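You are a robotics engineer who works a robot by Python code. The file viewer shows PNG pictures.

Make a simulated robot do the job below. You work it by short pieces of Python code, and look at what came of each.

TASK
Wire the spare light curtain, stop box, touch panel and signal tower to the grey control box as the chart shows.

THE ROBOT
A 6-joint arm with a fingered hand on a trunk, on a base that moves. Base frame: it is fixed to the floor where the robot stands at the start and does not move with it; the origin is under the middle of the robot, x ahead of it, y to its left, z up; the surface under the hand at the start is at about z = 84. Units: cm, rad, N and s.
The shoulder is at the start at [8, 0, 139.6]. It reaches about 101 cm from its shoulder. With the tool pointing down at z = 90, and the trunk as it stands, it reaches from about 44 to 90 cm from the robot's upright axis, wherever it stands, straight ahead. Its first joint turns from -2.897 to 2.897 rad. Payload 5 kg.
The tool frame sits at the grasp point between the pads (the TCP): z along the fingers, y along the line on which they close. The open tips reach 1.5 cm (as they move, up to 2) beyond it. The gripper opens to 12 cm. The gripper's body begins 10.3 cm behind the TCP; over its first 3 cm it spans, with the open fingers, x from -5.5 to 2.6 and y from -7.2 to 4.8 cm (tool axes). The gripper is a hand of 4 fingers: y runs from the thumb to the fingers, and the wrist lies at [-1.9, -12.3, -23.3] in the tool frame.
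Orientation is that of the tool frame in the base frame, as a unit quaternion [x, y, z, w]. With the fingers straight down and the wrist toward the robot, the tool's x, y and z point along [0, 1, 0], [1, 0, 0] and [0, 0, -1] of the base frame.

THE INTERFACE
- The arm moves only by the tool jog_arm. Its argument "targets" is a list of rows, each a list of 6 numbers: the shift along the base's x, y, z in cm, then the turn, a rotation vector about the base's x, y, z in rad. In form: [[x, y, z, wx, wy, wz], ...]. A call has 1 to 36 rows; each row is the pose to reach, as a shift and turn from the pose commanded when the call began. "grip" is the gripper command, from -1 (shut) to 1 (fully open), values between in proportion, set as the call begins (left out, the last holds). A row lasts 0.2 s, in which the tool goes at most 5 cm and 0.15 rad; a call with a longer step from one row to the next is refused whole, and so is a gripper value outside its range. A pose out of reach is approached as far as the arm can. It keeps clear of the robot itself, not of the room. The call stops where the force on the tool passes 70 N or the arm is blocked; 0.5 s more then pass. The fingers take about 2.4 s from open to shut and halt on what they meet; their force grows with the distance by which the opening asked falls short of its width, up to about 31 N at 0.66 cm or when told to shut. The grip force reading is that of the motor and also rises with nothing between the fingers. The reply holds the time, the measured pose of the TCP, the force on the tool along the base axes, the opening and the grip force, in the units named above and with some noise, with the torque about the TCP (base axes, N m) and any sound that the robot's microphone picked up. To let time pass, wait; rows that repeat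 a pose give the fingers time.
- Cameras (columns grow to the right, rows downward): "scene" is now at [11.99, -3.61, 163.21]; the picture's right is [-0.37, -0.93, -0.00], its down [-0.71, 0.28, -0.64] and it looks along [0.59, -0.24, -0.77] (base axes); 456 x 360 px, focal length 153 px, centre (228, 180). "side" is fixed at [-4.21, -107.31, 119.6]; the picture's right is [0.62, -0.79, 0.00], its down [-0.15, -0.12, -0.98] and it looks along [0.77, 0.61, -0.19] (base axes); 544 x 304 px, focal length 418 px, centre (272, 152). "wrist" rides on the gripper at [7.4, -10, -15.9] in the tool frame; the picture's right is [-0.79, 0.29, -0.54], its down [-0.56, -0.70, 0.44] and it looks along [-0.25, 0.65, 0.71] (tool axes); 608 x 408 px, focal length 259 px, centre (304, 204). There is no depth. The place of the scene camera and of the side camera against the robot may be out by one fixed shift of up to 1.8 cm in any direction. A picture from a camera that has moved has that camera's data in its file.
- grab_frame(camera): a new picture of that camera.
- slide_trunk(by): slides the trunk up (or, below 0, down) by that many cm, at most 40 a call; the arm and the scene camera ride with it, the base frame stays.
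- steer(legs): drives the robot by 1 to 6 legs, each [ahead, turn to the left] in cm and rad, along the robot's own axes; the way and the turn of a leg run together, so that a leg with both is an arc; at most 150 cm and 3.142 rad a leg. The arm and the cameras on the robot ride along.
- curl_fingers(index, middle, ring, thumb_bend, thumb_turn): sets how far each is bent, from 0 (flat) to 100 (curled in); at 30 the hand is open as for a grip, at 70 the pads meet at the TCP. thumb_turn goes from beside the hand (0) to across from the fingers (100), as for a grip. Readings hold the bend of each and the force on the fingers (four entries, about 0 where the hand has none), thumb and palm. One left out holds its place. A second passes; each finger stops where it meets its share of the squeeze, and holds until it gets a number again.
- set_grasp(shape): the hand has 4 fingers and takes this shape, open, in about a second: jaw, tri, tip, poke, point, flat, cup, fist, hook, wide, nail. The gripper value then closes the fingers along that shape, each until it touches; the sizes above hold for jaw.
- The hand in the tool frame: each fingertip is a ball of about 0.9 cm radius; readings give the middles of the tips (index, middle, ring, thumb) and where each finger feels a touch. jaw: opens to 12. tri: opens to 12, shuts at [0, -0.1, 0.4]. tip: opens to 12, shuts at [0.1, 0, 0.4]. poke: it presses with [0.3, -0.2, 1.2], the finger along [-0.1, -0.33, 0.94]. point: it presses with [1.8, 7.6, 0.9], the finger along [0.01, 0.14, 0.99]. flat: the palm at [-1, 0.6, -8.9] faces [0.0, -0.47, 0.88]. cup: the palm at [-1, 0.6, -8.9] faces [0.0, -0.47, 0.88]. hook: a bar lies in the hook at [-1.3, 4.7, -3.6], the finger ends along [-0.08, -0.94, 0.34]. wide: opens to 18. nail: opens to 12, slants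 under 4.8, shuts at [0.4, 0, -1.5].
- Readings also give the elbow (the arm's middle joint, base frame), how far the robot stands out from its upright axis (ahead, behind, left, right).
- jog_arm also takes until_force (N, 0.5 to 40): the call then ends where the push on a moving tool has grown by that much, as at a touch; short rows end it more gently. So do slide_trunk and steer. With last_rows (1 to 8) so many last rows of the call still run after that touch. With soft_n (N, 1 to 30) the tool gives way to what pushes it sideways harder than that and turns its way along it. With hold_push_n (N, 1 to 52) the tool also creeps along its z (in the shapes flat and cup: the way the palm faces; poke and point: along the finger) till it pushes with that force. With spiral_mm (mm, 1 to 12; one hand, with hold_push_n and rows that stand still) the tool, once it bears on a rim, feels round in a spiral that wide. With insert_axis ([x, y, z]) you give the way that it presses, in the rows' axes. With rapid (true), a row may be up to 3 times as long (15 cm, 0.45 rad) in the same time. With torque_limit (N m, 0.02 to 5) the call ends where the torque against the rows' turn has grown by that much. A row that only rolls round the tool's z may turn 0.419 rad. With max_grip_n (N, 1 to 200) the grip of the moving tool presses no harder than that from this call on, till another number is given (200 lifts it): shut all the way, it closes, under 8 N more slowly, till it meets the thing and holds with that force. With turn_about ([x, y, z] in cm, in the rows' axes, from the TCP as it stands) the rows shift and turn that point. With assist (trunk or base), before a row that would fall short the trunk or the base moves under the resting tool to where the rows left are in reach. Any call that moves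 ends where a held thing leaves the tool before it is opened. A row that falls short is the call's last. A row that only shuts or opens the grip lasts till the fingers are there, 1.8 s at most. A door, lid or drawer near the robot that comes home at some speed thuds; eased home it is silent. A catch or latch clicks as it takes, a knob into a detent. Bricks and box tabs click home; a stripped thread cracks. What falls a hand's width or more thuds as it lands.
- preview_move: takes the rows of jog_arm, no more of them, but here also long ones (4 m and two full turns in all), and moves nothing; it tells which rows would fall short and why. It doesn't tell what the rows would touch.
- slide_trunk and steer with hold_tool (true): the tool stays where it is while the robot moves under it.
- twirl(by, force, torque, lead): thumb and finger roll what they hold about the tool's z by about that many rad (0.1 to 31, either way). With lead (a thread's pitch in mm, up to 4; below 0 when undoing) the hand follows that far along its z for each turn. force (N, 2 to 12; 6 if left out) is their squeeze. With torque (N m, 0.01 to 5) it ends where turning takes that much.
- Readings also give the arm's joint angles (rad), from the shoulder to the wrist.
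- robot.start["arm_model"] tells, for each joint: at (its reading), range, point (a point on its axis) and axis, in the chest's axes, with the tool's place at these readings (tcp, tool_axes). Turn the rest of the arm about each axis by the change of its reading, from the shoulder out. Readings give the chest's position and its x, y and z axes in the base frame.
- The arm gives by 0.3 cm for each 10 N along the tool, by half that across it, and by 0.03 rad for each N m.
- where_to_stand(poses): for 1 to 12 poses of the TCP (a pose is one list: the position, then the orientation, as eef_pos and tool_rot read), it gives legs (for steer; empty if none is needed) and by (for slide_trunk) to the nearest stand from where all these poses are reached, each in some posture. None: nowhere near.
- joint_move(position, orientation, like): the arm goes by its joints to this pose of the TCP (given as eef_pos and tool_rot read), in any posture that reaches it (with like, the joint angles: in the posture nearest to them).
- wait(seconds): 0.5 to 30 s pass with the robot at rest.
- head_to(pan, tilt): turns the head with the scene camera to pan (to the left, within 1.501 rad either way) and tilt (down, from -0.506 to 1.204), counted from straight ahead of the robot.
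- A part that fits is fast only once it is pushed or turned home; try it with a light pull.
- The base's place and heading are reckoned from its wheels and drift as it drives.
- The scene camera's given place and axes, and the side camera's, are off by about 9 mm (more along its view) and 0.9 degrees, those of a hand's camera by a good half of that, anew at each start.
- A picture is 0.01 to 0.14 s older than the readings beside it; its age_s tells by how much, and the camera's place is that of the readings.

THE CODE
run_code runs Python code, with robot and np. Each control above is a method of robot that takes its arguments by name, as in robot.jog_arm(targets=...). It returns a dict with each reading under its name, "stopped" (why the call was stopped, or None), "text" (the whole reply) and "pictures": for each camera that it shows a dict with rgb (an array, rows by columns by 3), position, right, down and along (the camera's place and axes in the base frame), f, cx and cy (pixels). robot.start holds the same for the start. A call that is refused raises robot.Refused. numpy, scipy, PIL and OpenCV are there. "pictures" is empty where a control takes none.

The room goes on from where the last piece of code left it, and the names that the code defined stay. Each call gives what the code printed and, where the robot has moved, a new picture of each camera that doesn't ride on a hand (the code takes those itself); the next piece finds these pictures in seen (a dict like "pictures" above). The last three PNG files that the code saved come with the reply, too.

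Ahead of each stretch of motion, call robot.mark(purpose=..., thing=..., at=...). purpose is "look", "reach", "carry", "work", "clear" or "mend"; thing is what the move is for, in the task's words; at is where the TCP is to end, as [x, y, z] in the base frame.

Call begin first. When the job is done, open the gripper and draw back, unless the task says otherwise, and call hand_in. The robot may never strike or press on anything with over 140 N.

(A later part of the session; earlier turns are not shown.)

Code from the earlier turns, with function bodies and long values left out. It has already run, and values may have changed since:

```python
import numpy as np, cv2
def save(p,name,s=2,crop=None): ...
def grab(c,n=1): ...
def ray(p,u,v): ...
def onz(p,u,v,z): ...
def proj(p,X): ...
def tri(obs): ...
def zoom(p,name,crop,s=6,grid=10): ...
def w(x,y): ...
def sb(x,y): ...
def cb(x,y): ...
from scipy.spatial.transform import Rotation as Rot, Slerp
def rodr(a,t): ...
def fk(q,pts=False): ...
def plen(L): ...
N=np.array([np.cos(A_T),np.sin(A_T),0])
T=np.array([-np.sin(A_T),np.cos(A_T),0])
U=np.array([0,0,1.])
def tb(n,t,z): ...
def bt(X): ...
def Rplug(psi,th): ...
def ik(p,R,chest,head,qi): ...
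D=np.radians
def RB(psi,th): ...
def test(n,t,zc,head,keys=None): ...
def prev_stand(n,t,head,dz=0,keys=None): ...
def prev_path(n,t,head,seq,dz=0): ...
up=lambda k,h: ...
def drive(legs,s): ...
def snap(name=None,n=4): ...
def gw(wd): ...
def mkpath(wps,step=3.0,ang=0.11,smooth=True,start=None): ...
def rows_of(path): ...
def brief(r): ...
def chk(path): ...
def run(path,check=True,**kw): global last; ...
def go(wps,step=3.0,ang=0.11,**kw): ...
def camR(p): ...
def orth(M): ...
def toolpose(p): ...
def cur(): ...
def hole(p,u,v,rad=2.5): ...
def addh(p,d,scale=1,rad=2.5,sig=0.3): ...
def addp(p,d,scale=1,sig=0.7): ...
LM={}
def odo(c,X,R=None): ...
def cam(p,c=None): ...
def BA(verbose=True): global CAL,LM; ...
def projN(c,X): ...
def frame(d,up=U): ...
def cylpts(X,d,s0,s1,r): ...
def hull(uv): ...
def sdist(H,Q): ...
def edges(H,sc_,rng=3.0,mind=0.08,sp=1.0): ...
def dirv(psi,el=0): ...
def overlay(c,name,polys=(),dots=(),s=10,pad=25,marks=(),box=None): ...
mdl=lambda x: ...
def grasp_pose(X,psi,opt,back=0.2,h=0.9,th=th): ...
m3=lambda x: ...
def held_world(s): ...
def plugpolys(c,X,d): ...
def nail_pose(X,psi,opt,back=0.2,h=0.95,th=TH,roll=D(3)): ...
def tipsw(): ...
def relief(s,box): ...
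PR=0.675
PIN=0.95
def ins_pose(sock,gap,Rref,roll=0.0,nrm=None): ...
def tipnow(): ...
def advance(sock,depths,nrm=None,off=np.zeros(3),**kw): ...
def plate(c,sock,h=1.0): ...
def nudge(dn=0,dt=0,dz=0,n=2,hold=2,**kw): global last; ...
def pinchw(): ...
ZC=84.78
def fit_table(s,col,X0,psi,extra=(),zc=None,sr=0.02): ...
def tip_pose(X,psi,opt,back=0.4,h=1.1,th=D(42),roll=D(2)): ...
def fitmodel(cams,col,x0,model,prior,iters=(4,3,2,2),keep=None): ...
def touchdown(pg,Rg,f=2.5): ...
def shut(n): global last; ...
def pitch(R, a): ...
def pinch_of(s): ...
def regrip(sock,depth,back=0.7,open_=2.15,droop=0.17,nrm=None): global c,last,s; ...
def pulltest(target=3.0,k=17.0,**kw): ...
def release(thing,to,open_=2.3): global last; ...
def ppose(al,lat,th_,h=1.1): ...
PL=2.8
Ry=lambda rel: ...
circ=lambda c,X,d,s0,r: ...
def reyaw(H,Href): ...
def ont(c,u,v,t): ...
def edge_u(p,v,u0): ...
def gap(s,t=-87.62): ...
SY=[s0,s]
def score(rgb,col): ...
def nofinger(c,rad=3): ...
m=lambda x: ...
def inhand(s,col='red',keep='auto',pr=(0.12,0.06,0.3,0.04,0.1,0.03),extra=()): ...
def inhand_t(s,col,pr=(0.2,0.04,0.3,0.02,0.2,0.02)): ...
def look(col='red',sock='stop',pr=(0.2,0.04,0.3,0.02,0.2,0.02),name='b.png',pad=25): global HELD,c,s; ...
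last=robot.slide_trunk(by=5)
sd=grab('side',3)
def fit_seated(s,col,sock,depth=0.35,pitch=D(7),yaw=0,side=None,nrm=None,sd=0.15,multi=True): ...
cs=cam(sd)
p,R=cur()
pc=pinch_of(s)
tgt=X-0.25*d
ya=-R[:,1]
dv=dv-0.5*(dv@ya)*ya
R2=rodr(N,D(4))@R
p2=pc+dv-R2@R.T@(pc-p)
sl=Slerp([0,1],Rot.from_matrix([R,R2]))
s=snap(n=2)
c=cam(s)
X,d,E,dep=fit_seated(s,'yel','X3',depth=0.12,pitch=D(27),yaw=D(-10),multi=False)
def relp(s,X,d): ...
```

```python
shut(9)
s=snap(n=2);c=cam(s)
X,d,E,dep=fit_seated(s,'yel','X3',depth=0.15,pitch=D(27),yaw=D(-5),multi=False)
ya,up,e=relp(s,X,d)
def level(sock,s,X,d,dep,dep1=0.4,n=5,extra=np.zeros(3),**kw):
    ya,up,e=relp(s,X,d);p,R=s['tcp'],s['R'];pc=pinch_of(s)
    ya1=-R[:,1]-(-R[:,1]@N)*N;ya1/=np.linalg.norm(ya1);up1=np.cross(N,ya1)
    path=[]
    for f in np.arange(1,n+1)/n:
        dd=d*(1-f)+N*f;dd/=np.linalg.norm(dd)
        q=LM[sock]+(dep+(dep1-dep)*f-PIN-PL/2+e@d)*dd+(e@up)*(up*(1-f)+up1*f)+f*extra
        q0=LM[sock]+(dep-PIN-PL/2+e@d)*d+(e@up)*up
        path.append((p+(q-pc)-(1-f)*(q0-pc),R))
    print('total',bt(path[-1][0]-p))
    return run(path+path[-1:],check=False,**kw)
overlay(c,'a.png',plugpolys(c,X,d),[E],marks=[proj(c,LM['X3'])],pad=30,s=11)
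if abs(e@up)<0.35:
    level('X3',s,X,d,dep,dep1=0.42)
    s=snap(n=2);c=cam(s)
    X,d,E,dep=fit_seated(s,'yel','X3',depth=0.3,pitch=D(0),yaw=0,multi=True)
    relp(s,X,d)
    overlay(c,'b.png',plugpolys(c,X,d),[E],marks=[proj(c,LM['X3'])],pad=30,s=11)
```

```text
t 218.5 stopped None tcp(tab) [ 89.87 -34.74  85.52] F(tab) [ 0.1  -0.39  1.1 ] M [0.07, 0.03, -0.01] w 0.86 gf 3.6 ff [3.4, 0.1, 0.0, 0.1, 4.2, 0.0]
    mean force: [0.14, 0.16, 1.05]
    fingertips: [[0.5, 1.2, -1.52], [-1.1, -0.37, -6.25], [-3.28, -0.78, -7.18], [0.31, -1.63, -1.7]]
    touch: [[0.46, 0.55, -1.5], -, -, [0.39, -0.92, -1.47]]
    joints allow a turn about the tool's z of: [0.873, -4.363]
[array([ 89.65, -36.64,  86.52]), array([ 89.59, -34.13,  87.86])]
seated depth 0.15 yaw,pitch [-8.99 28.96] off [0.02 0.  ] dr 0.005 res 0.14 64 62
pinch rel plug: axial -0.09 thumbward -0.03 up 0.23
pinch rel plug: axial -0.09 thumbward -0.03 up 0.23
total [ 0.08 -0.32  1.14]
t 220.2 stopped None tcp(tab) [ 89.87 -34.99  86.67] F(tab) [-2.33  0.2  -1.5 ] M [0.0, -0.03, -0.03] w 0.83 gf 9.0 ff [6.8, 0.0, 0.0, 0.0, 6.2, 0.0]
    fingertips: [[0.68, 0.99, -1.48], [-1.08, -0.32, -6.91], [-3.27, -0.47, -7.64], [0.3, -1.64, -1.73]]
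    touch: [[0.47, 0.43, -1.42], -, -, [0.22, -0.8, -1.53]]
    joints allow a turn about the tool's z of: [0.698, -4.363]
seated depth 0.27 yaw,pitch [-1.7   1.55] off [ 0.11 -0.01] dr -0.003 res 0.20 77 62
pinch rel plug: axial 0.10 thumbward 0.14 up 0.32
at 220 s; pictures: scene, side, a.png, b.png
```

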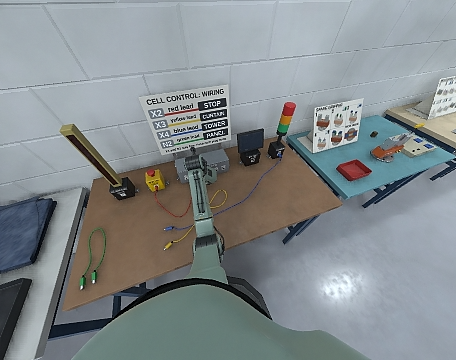

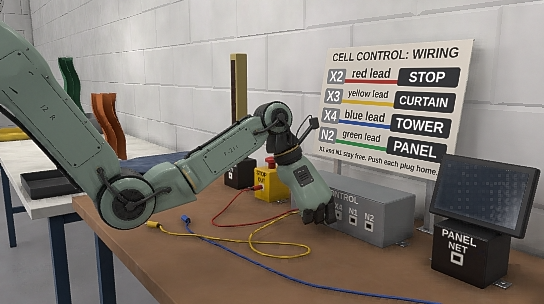

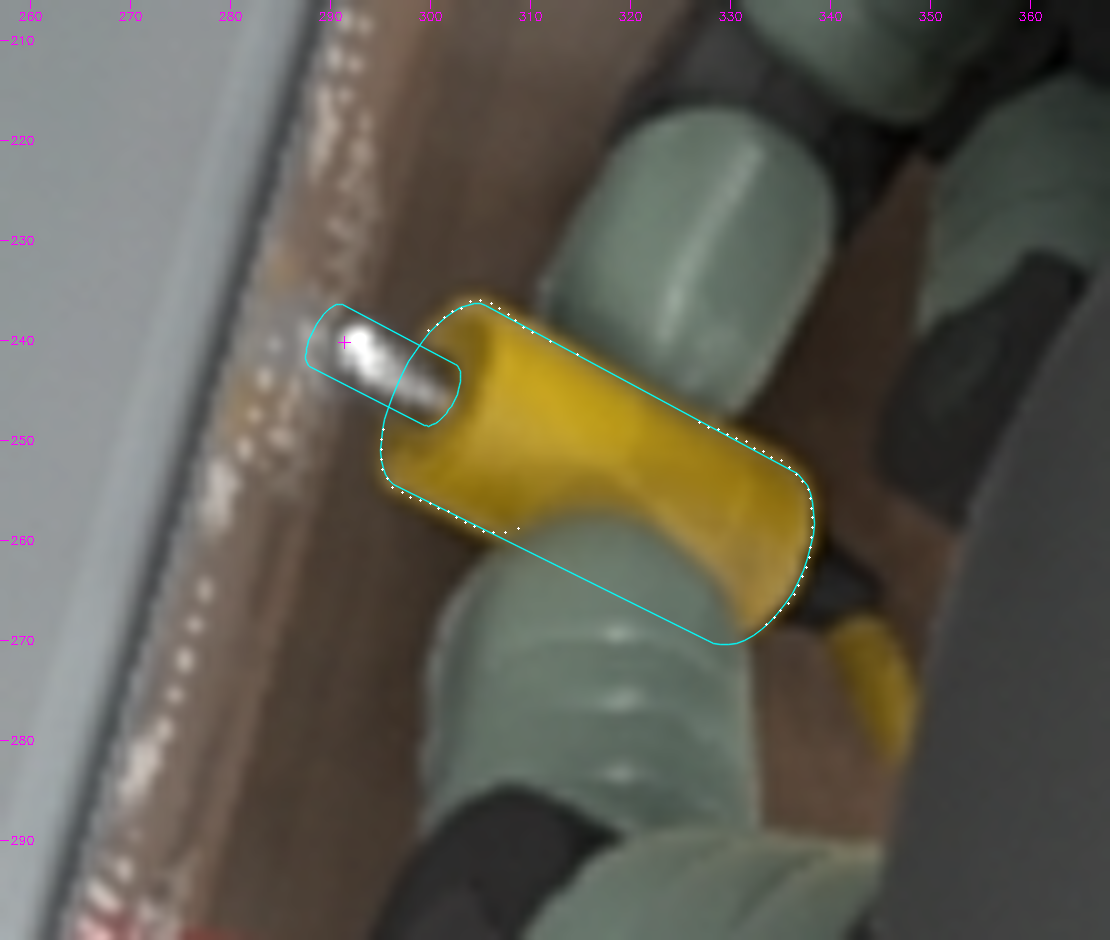

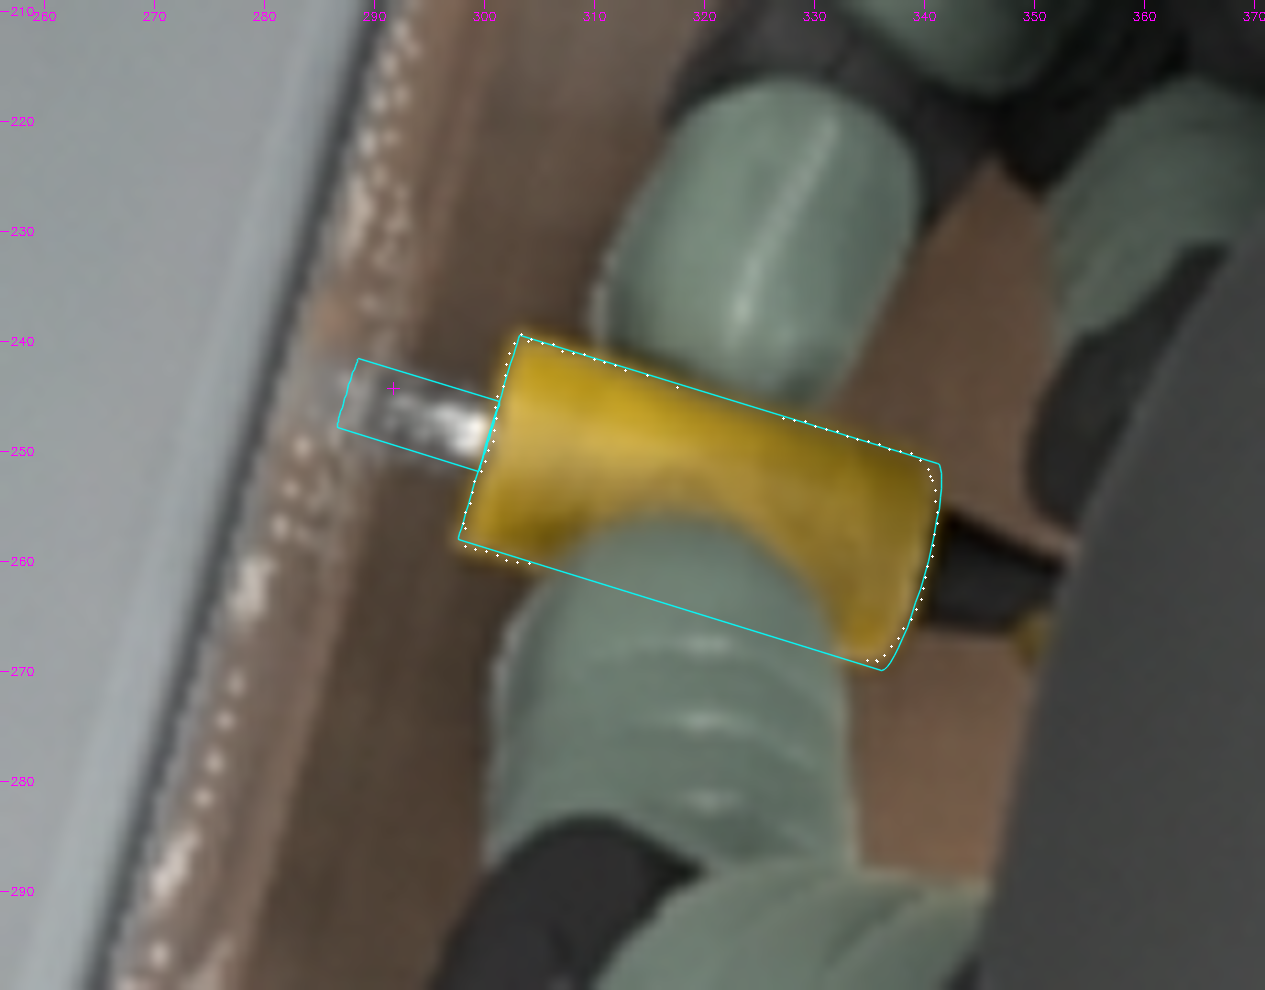

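```python
shut(25)
robot.mark(purpose="work",thing="yellow plug into X3",at=list(map(float,cur()[0]+0.7*N)))
nudge(dn=1.2,dt=-0.03,dz=-0.05,n=7,hold=2,until_force=15)
s=snap(n=2);c=cam(s)
X,d,E,dep=fit_seated(s,'yel','X3',depth=0.7,pitch=D(0),yaw=0,multi=True,sd=0.5)
relp(s,X,d)
overlay(c,'b.png',plugpolys(c,X,d),[E],marks=[proj(c,LM['X3'])],pad=30,s=11)
```

```text
t 220.9 stopped None tcp(tab) [ 89.9  -35.    86.68] F(tab) [-1.56 -0.73 -0.7 ] M [0.01, 0.02, -0.04] w 0.63 gf 16.8 ff [22.0, 0.0, 0.0, 0.1, 20.8, 0.0]
    mean force: [-2.0, -0.09, -1.34]
    fingertips: [[0.47, 1.0, -1.47], [-1.11, -0.18, -6.94], [-3.29, -0.59, -7.67], [0.33, -1.51, -1.79]]
    touch: [[0.52, 0.49, -1.5], -, -, [0.21, -0.84, -1.5]]
    joints allow a turn about the tool's z of: [0.698, -4.363]
[array([ 89.73, -36.59,  87.71]), array([ 89.63, -34.43,  89.03])]
t 222.8 stopped None tcp(tab) [ 90.75 -35.12  86.55] F(tab) [-11.48  -0.82  -0.8 ] M [-0.02, -0.13, -0.08] w 0.67 gf 25.1 ff [24.2, 0.0, 0.0, 0.0, 24.6, 0.0]
    mean force: [-11.02, 2.17, -0.07]
    fingertips: [[0.47, 1.0, -1.47], [-1.15, -0.27, -6.99], [-3.41, -0.43, -7.8], [0.04, -1.55, -1.73]]
    touch: [[0.33, 0.49, -1.45], -, -, [0.24, -0.77, -1.54]]
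    joints allow a turn about the tool's z of: [0.873, -4.189]
    heard: snap
    meanF(tab) [-11.2   -0.78  -0.07]
seated depth 0.93 yaw,pitch [1.1  0.19] off [ 0.07 -0.01] dr -0.001 res 0.22 76 54
pinch rel plug: axial 0.09 thumbward 0.12 up 0.23
at 223 s; pictures: scene, side, b.png
```

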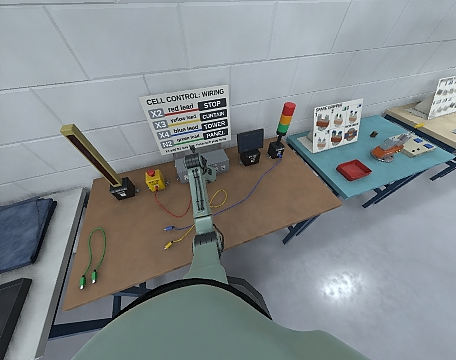

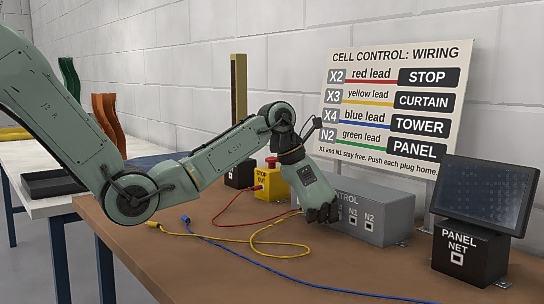

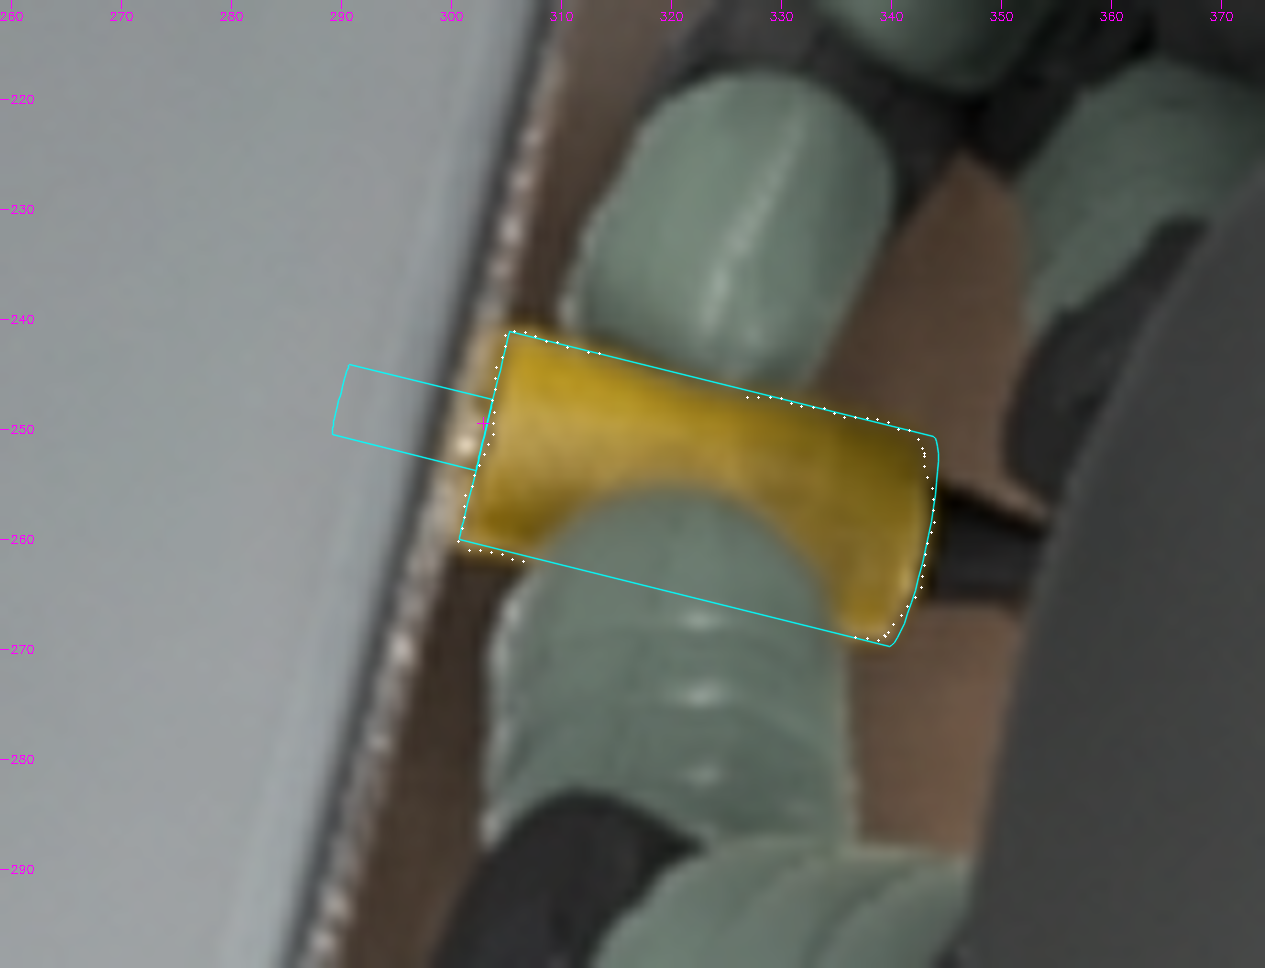

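```python
robot.mark(purpose="work",thing="yellow plug in X3 (light pull check)",at=list(map(float,cur()[0]-0.3*N)))
F=pulltest(target=3.5)
s=snap(n=2);c=cam(s)
X,d,E,dep=fit_seated(s,'yel','X3',depth=0.9,pitch=D(0),yaw=0,multi=False,sd=0.5)
overlay(c,'b.png',plugpolys(c,X,d),[E],marks=[proj(c,LM['X3'])],pad=30,s=8)
sd=grab('side',4);zoom(sd,'a.png',(120,195,330,295),6)
```

```text
t 224.6 stopped None tcp(tab) [ 90.54 -35.11  86.54] F(tab) [3.9  0.12 0.7 ] M [-0.04, 0.1, 0.09] w 0.53 gf 24.8 ff [21.9, 0.0, 0.0, 0.0, 22.4, 0.0]
    mean force: [3.45, -0.29, 0.28]
    fingertips: [[0.47, 1.0, -1.47], [-1.15, -0.27, -6.99], [-3.41, -0.43, -7.8], [0.44, -1.67, -1.69]]
    touch: [[0.52, 0.39, -1.36], -, -, [0.36, -0.87, -1.49]]
    joints allow a turn about the tool's z of: [0.698, -4.363]
    meanF(tab) [3.41 0.62 0.28]
pull 3.4 N, tcp moved -0.21
seated depth 0.94 yaw,pitch [-4.09  1.53] off [ 0.03 -0.01] dr -0.002 res 0.38 76 39
at 225 s; pictures: scene, side, b.png, a.png
```

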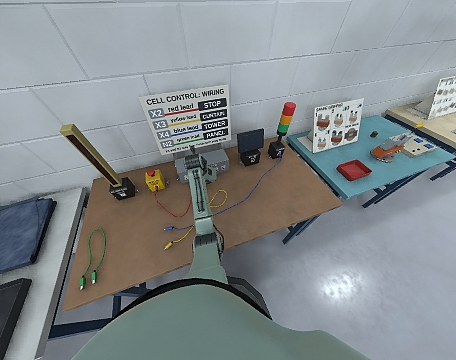

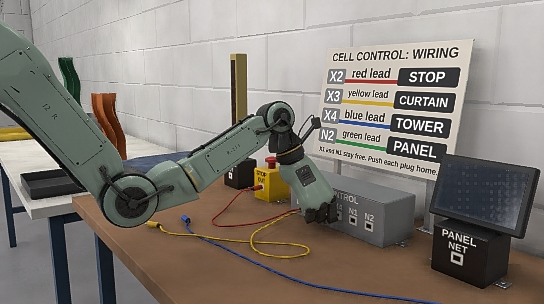

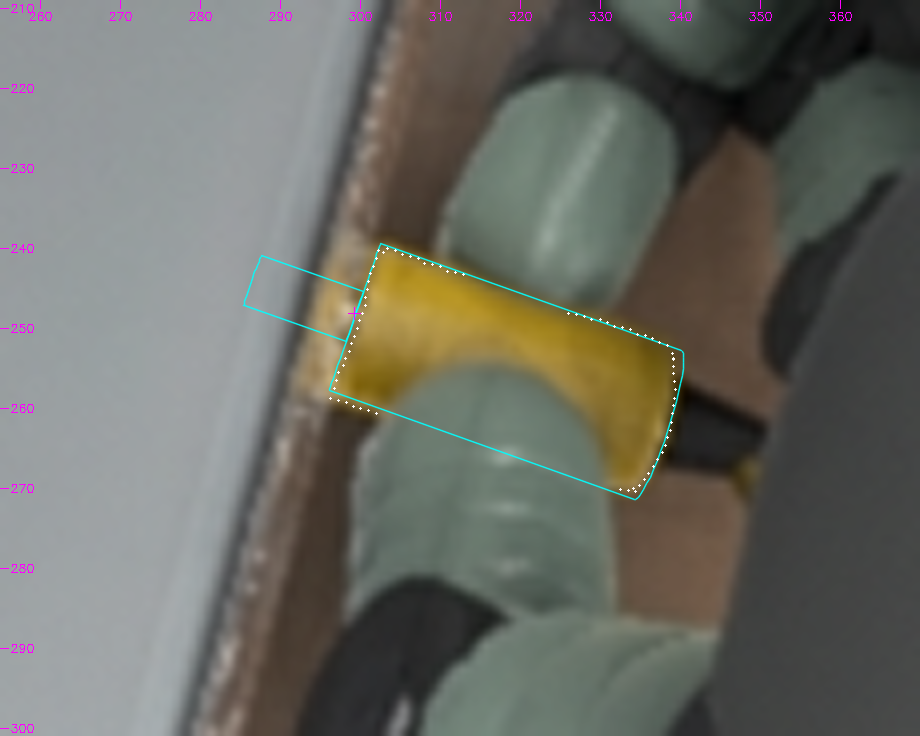

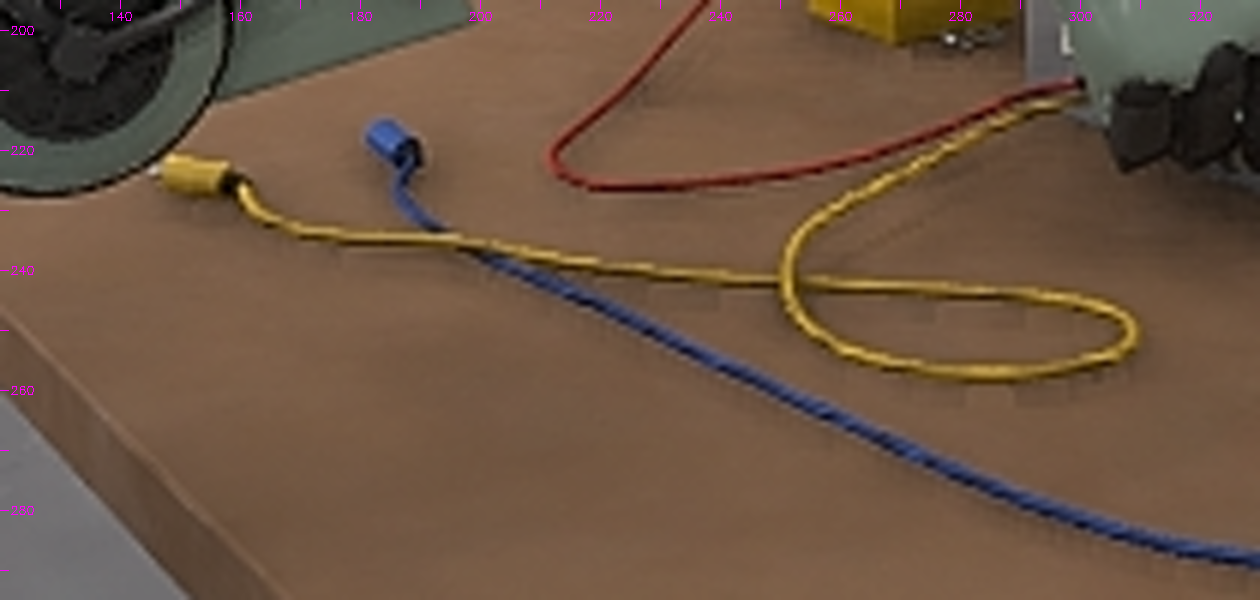

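```python
cs=cam(sd);print(bt(onz(cs,120+196/6,195+176/6,ZC)))
Xy=tb(58.55,-12.05,ZC);psi=D(104)
pg,Rg=nail_pose(Xy,psi,'A',back=0.45,h=1.1,th=D(26),roll=D(2.5))
p,R=cur();sl=Slerp([0,1],Rot.from_matrix([R,Rg]))
def wp(p): return [(p+tb(-1.2,-0.5,2.0),R),(p+tb(-7,0,5),sl(0.08).as_matrix()),(tb(68,-22,92.5),sl(0.65).as_matrix()),(pg+7*U+tb(1,-1,0),sl(0.98).as_matrix()),(pg+6*U,Rg)]
pth=mkpath(wp(p),step=3.8,ang=0.125)
t1=chk(pth);t2=chk(pth+[(pg+2*U,Rg),(pg,Rg),(pg-0.5*U,Rg)]);print(len(pth),t1,'|',t2)
if 'every' in t1:
    release("yellow plug in X3",p+tb(-7,0,5),open_=2.4)
    p,R=cur()
    robot.mark(purpose="reach",thing="yellow lead, second plug",at=list(map(float,pg)))
    go(wp(p),step=3.8,ang=0.125)
    s=snap('a.png',n=3);c=cam(s)
    x,H,E=fit_table(s,'yel',Xy,psi);overlay(c,'b.png',[H],[E],pad=40)
    print(chk([(pg+2*U,Rg),(pg,Rg),(pg-0.5*U,Rg)]))
```

```text
[ 58.56 -11.9   84.78]
23 every row is in reach | every row is in reach
t 226.1 stopped None tcp(tab) [ 90.54 -35.15  86.57] F(tab) [0.29 0.08 0.4 ] M [0.01, 0.02, 0.02] w 2.6 gf 0.1 ff [0.0, 0.0, 0.0, 0.1, 0.0, 0.0]
    mean force: [0.12, 0.37, 0.81]
    fingertips: [[0.38, 2.24, -1.56], [-1.12, -0.37, -5.74], [-3.3, -0.76, -6.62], [0.31, -2.27, -1.6]]
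    joints allow a turn about the tool's z of: [0.698, -4.363]
t 231.2 stopped None tcp(tab) [ 58.71 -12.23  89.48] F(tab) [ 0.3  -0.33 -0.5 ] M [0.02, 0.01, 0.02] w 2.56 gf 0.1 ff [0.0, 0.0, 0.0, 0.0, 0.0, 0.0]
    fingertips: [[0.38, 2.24, -1.56], [-1.16, -0.35, -5.59], [-3.27, -0.8, -6.57], [0.29, -2.22, -1.76]]
    joints allow a turn about the tool's z of: [0.873, -0.873]
yel [ 58.69 -12.12  84.78] psi 103.8 dr -0.003 res 0.12 44
every row is in reach
at 231 s; pictures: scene, side, a.png, b.png
```

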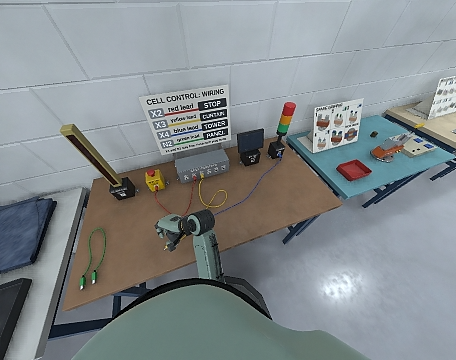

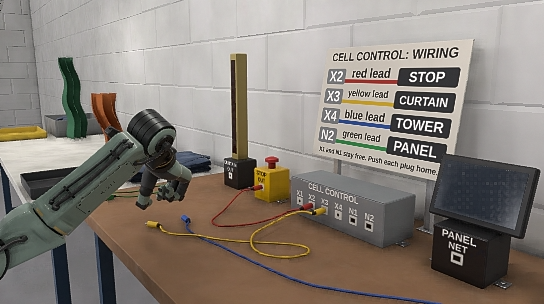

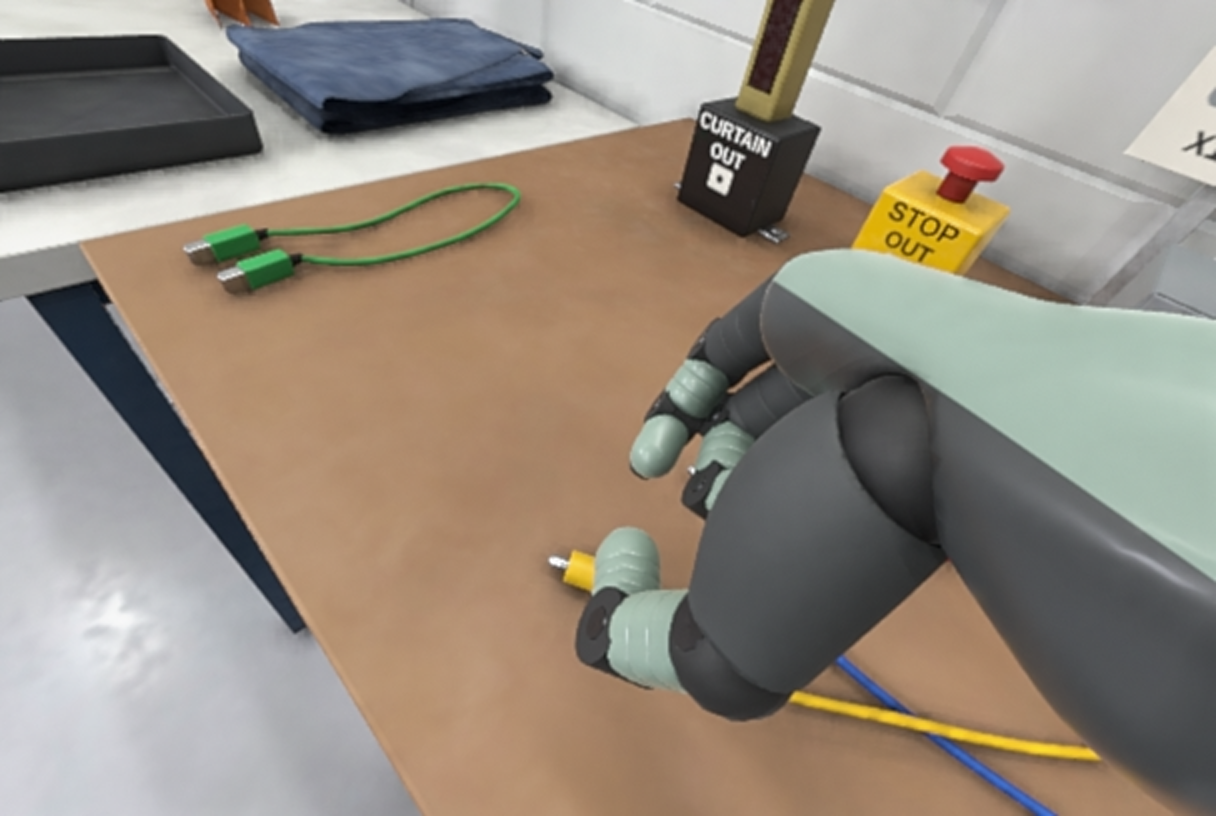

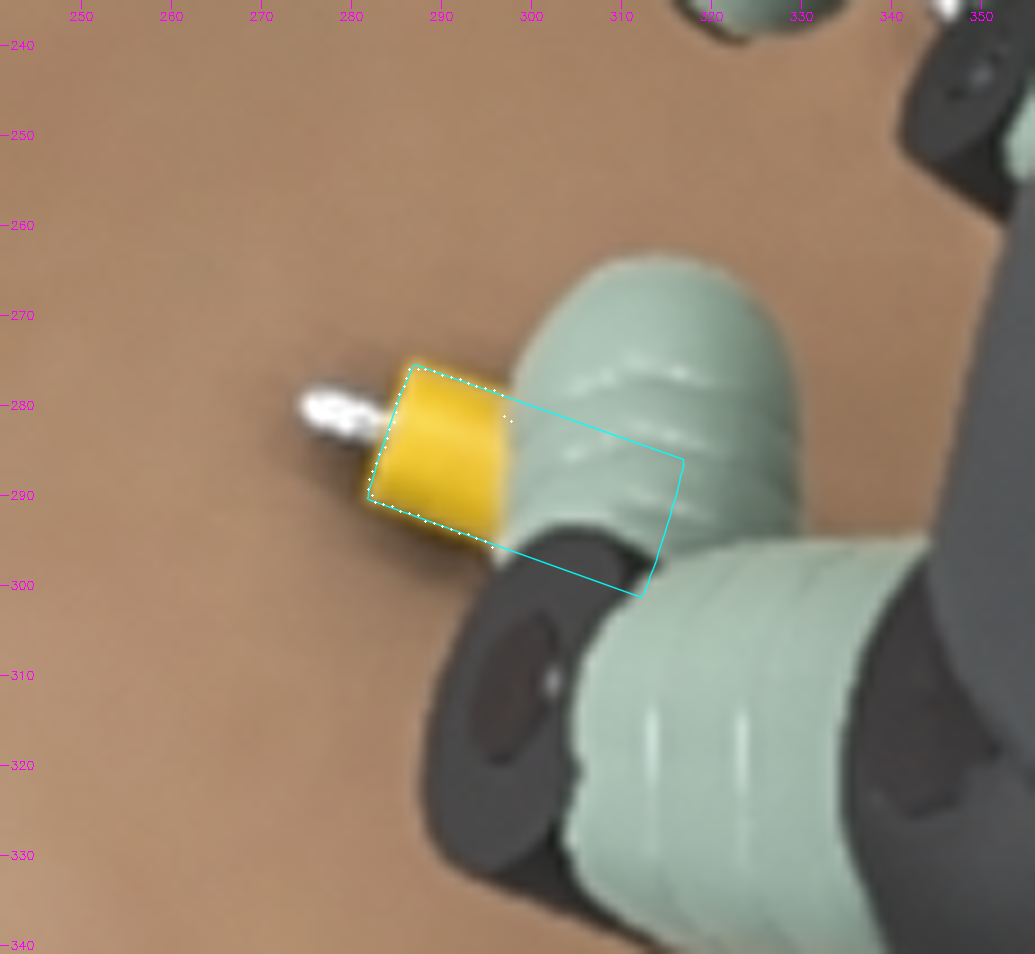

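```python
SY.append(s)
Xy=x[:3].copy();psi=D(104)
pg,Rg=nail_pose(Xy,psi,'A',back=0.45,h=1.1,th=D(26),roll=D(2.0))
robot.mark(purpose="reach",thing="yellow lead, second plug",at=list(map(float,pg)))
touchdown(pg,Rg,f=3)
def fit_tab2(s,col,x,zc=84.82):
    c=cam(s);m=lambda x:cylpts(x[:3],dirv(x[3]),-PL/2,PL/2,PR+x[4])
    x,Es,e=fitmodel([c],col,x,m,lambda y:np.array([(y[2]-zc)/0.02,y[4]/0.02]),iters=(5,4,3,2),keep=nofinger(c,2))
    print(bt(x[:3]),'psi %.1f dr %.3f res %.2f'%(np.degrees(x[3]),x[4],e));d=dirv(x[3])
    overlay(c,'b.png',plugpolys(c,x[:3],d),Es,pad=30,s=9);return x,d,relp(s,x[:3],d)
s=snap(n=2);x,d,(ya,up,e)=fit_tab2(s,'yel',x)
if e@up<0.62 and abs(e@ya)<0.6:
    shut(6)
    s=snap(n=2);x,d,(ya,up,e)=fit_tab2(s,'yel',x)
    HELD={'c':s['R'].T@(x[:3]-s['tcp']),'d':s['R'].T@d};H0=dict(HELD);print(HELD)
```

```text
t 234.9 stopped stopped in row 8: the force on the tool changed by as much as was asked; the commanded pose now lies on the row's line, as far along as the tool got tcp(tab) [ 58.71 -11.83  83.58] F(tab) [0.14 0.25 2.8 ] M [-0.04, 0.06, -0.01] w 2.52 gf 0.0 ff [0.1, 0.0, 0.1, 0.0, 2.4, 0.0]
    fingertips: [[0.38, 2.24, -1.56], [-1.16, -0.35, -5.59], [-3.27, -0.8, -6.57], [0.29, -2.22, -1.76]]
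    touch: [-, -, -, [-0.34, -2.44, -0.77]]
    joints allow a turn about the tool's z of: [1.222, -1.047]
    stopped in row 8: the force on the tool changed by as much as was asked; the commanded pose now lies on the row's line, as far along as the tool got
err [-0.14  0.18 -0.02] [array([ 60.86, -11.14,  85.27]), array([ 57.05, -13.48,  85.27])]
[ 58.52 -12.    84.82] psi 104.6 dr 0.004 res 0.15
pinch rel plug: axial -0.49 thumbward -0.24 up 0.44
t 236.2 stopped None tcp(tab) [ 58.82 -11.78  83.54] F(tab) [ 0.6   0.47 -0.4 ] M [-0.05, 0.01, -0.04] w 0.86 gf 2.7 ff [2.7, 0.1, 0.0, 0.0, 2.6, 0.1]
    mean force: [-0.43, 0.19, 1.45]
    fingertips: [[0.47, 1.06, -1.47], [-1.09, -0.42, -5.86], [-3.33, -0.78, -6.97], [0.3, -1.7, -1.65]]
    touch: [[0.37, 0.36, -1.35], -, -, [0.16, -0.87, -1.48]]
    joints allow a turn about the tool's z of: [1.222, -1.047]
[array([ 59.75, -11.74,  85.17]), array([ 57.45, -13.3 ,  85.17])]
[ 58.47 -12.19  84.82] psi 106.1 dr 0.002 res 0.15
pinch rel plug: axial -0.35 thumbward 0.05 up 0.35
{'c': array([ 0.55, -0.28, -1.09]), 'd': array([ 0.9 , -0.03,  0.44])}
at 236 s; pictures: scene, side, b.png
```

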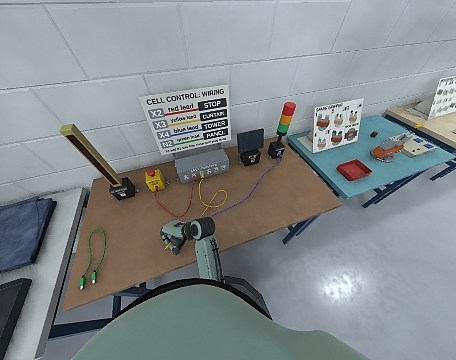

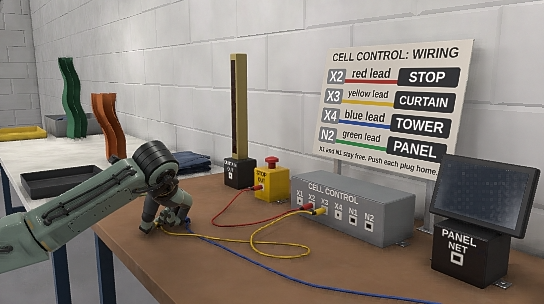

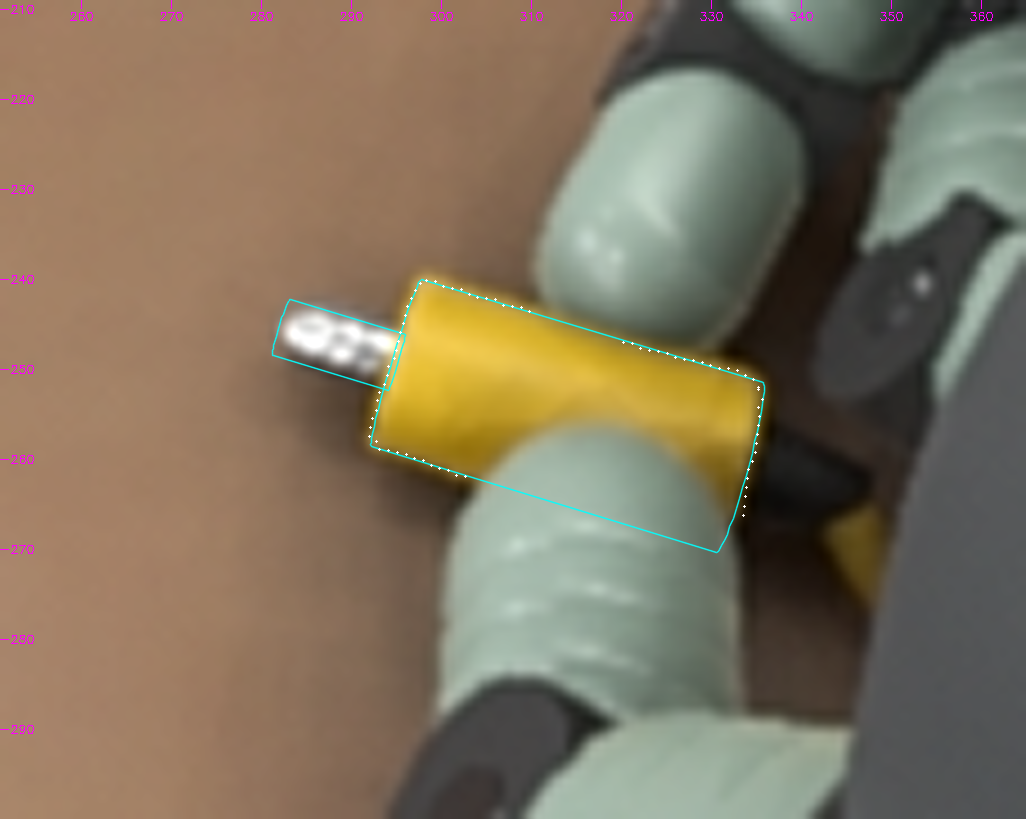

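```python
p,R=cur()
pi,Ri=ins_pose(LM['curt'],2.5,R,roll=D(0))
sl=Slerp([0,1],Rot.from_matrix([R,Ri]))
wps=[(p+2.5*U,R),(p+9*U+tb(3,0,0),sl(0.08).as_matrix()),(tb(70,-7,97.5),sl(0.45).as_matrix()),(tb(79,1.5,94),sl(0.85).as_matrix()),(pi+tb(-3.5,-0.5,1.2),Ri),(pi,Ri)]
pth=mkpath(wps,step=3,ang=0.12)
t1=chk(pth);t2=chk(pth+[(pi+2*N,Ri),(pi+4*N-1.2*U,Ri)]);print(len(pth),t1,'|',t2)
if 'every' in t1 and 'every' in t2:
    robot.mark(purpose="carry",thing="yellow lead, second plug to light curtain",at=list(map(float,pi)))
    run(pth)
    look('yel','curt');save(s,'a.png',2)
```

```text
26 every row is in reach | would fall short: row 28 (row 28: the arm is stretched; short by 0.4 cm and 0.0 rad; the last pose is in reach with the trunk moved by -5.0 cm; with assist the robot looks for a place from which the rows are in reach)
at 236 s; pictures: scene, side
```

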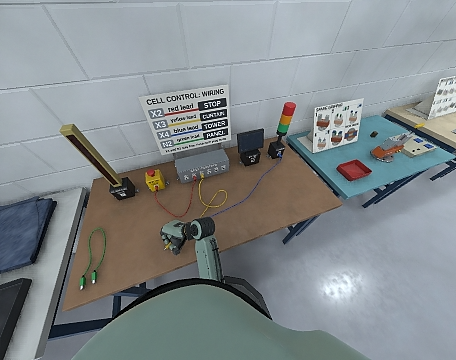

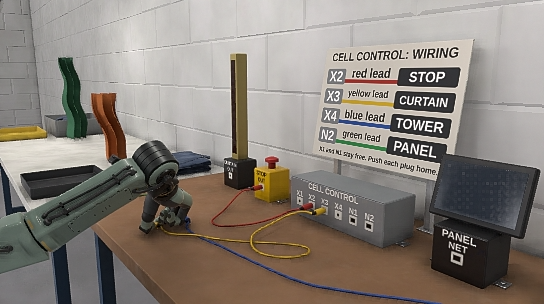

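```python
p,R=cur()
pi,Ri=ins_pose(LM['curt'],2.5,R,roll=D(20))
sl=Slerp([0,1],Rot.from_matrix([R,Ri]))
wps=[(p+2.5*U,R),(p+9*U+tb(3,0,0),sl(0.08).as_matrix()),(tb(70,-7,97.5),sl(0.45).as_matrix()),(tb(79,1.5,94),sl(0.85).as_matrix()),(pi+tb(-3.5,-0.5,1.2),Ri),(pi,Ri)]
pth=mkpath(wps,step=3,ang=0.12)
t1=chk(pth);t2=chk(pth+[(pi+2*N,Ri),(pi+5.5*N-1.2*U,Ri)]);print(len(pth),t1,'|',t2)
if 'every' in t1 and 'every' in t2:
    robot.mark(purpose="carry",thing="yellow lead, second plug to light curtain",at=list(map(float,pi)))
    run(pth)
    look('yel','curt');save(s,'a.png',2);print(last['joint angles'])
```

```text
26 every row is in reach | every row is in reach
t 241.9 stopped None tcp(tab) [86.76  7.56 86.76] F(tab) [0.43 0.32 0.3 ] M [-0.01, 0.03, 0.04] w 0.7 gf 2.8 ff [4.7, 0.0, 0.0, 0.0, 4.2, 0.0]
    fingertips: [[0.47, 1.06, -1.47], [-1.1, -0.26, -6.89], [-3.31, -0.56, -7.72], [0.23, -1.59, -1.68]]
    touch: [[0.38, 0.43, -1.31], -, -, [0.28, -0.85, -1.32]]
    joints allow a turn about the tool's z of: [0.698, -5.061]
inhand d(ax,left,up) [-0.03  0.   -0.15] yaw,pitch [ 0.14 -2.54] dr -0.001 res 0.18 75
tip-sock [-2.55  0.3  -0.23] dir [ 1.    0.02 -0.04] centre-pinch [ 0.37  0.16 -0.47]
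[-0.644, 0.696, 0.0, 1.166, -0.529, -1.789, 2.36]
at 244 s; pictures: scene, side, b.png, a.png
```

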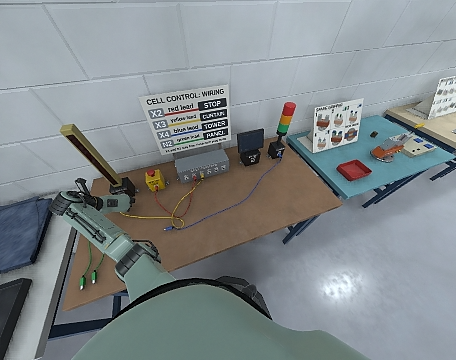

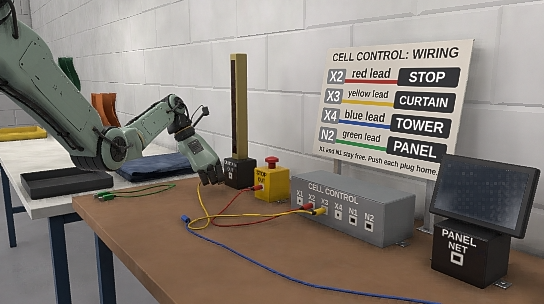

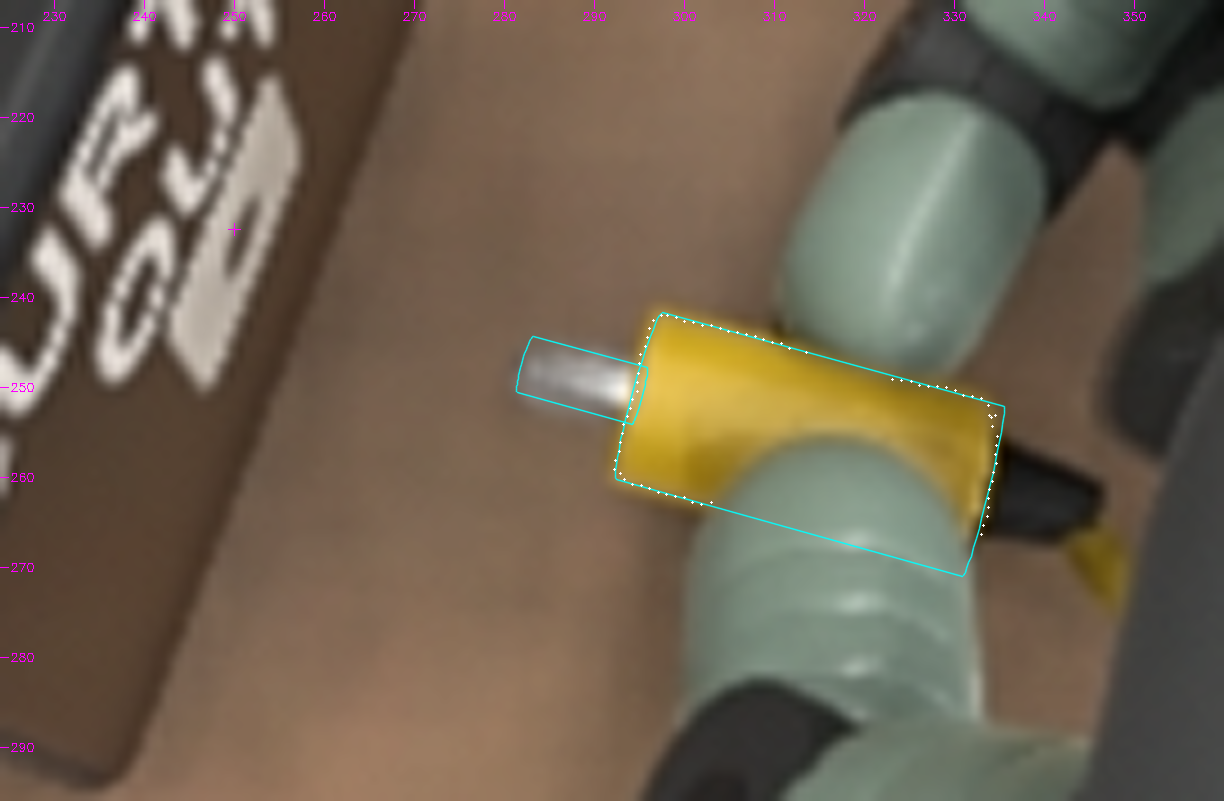

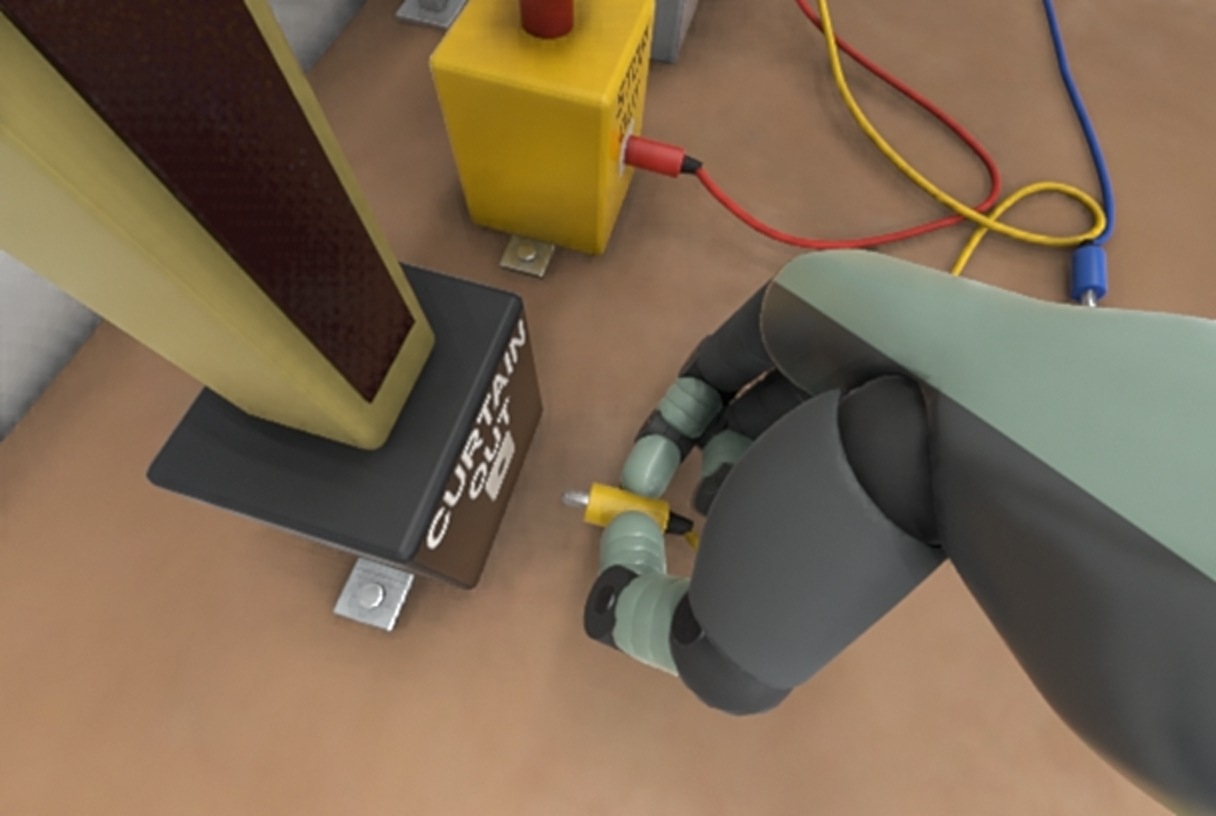

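```python
for q in SY+[s]:
    cq=cam(q);u=proj(cq,LM['curt']);h=hole(q,u[0],u[1],2.5);print(u,np.array(h)-u, 'cm/px %.3f'%(np.linalg.norm(LM['curt']-q['position'])/259))
off=tb(0,0.04,0)
robot.mark(purpose="work",thing="yellow plug into light curtain",at=list(map(float,cur()[0]+3*N)))
advance(LM['curt'],[-1.8,-1.1,-0.6,-0.3],off=off)
look('yel','curt',name='a.png')
```

```text
[355.46  97.19] [0.21 1.35] cm/px 0.219
[363.24  71.48] [0.85 1.3 ] cm/px 0.212
[358.8   88.35] [1.06 1.22] cm/px 0.201
[249.99 232.5 ] [0.86 0.94] cm/px 0.076
t 244.9 stopped None tcp(tab) [89.    7.22 87.08] F(tab) [-0.53  1.2   0.4 ] M [-0.01, 0.0, 0.01] w 0.69 gf 3.5 ff [2.7, 0.0, 0.1, 0.0, 2.4, 0.0]
    fingertips: [[0.49, 1.06, -1.42], [-1.08, -0.43, -6.3], [-3.3, -0.68, -7.14], [0.23, -1.59, -1.68]]
    touch: [[0.21, 0.45, -1.1], -, -, [0.28, -0.85, -1.19]]
    joints allow a turn about the tool's z of: [0.698, -5.061]
tip-sock [-0.19  0.07 -0.07]
inhand d(ax,left,up) [-0.    0.   -0.09] yaw,pitch [ 0.11 -1.64] dr 0.001 res 0.16 70
tip-sock [-0.2   0.12 -0.22] dir [ 1.    0.03 -0.06] centre-pinch [ 0.34  0.19 -0.53]
at 245 s; pictures: scene, side, a.png
```

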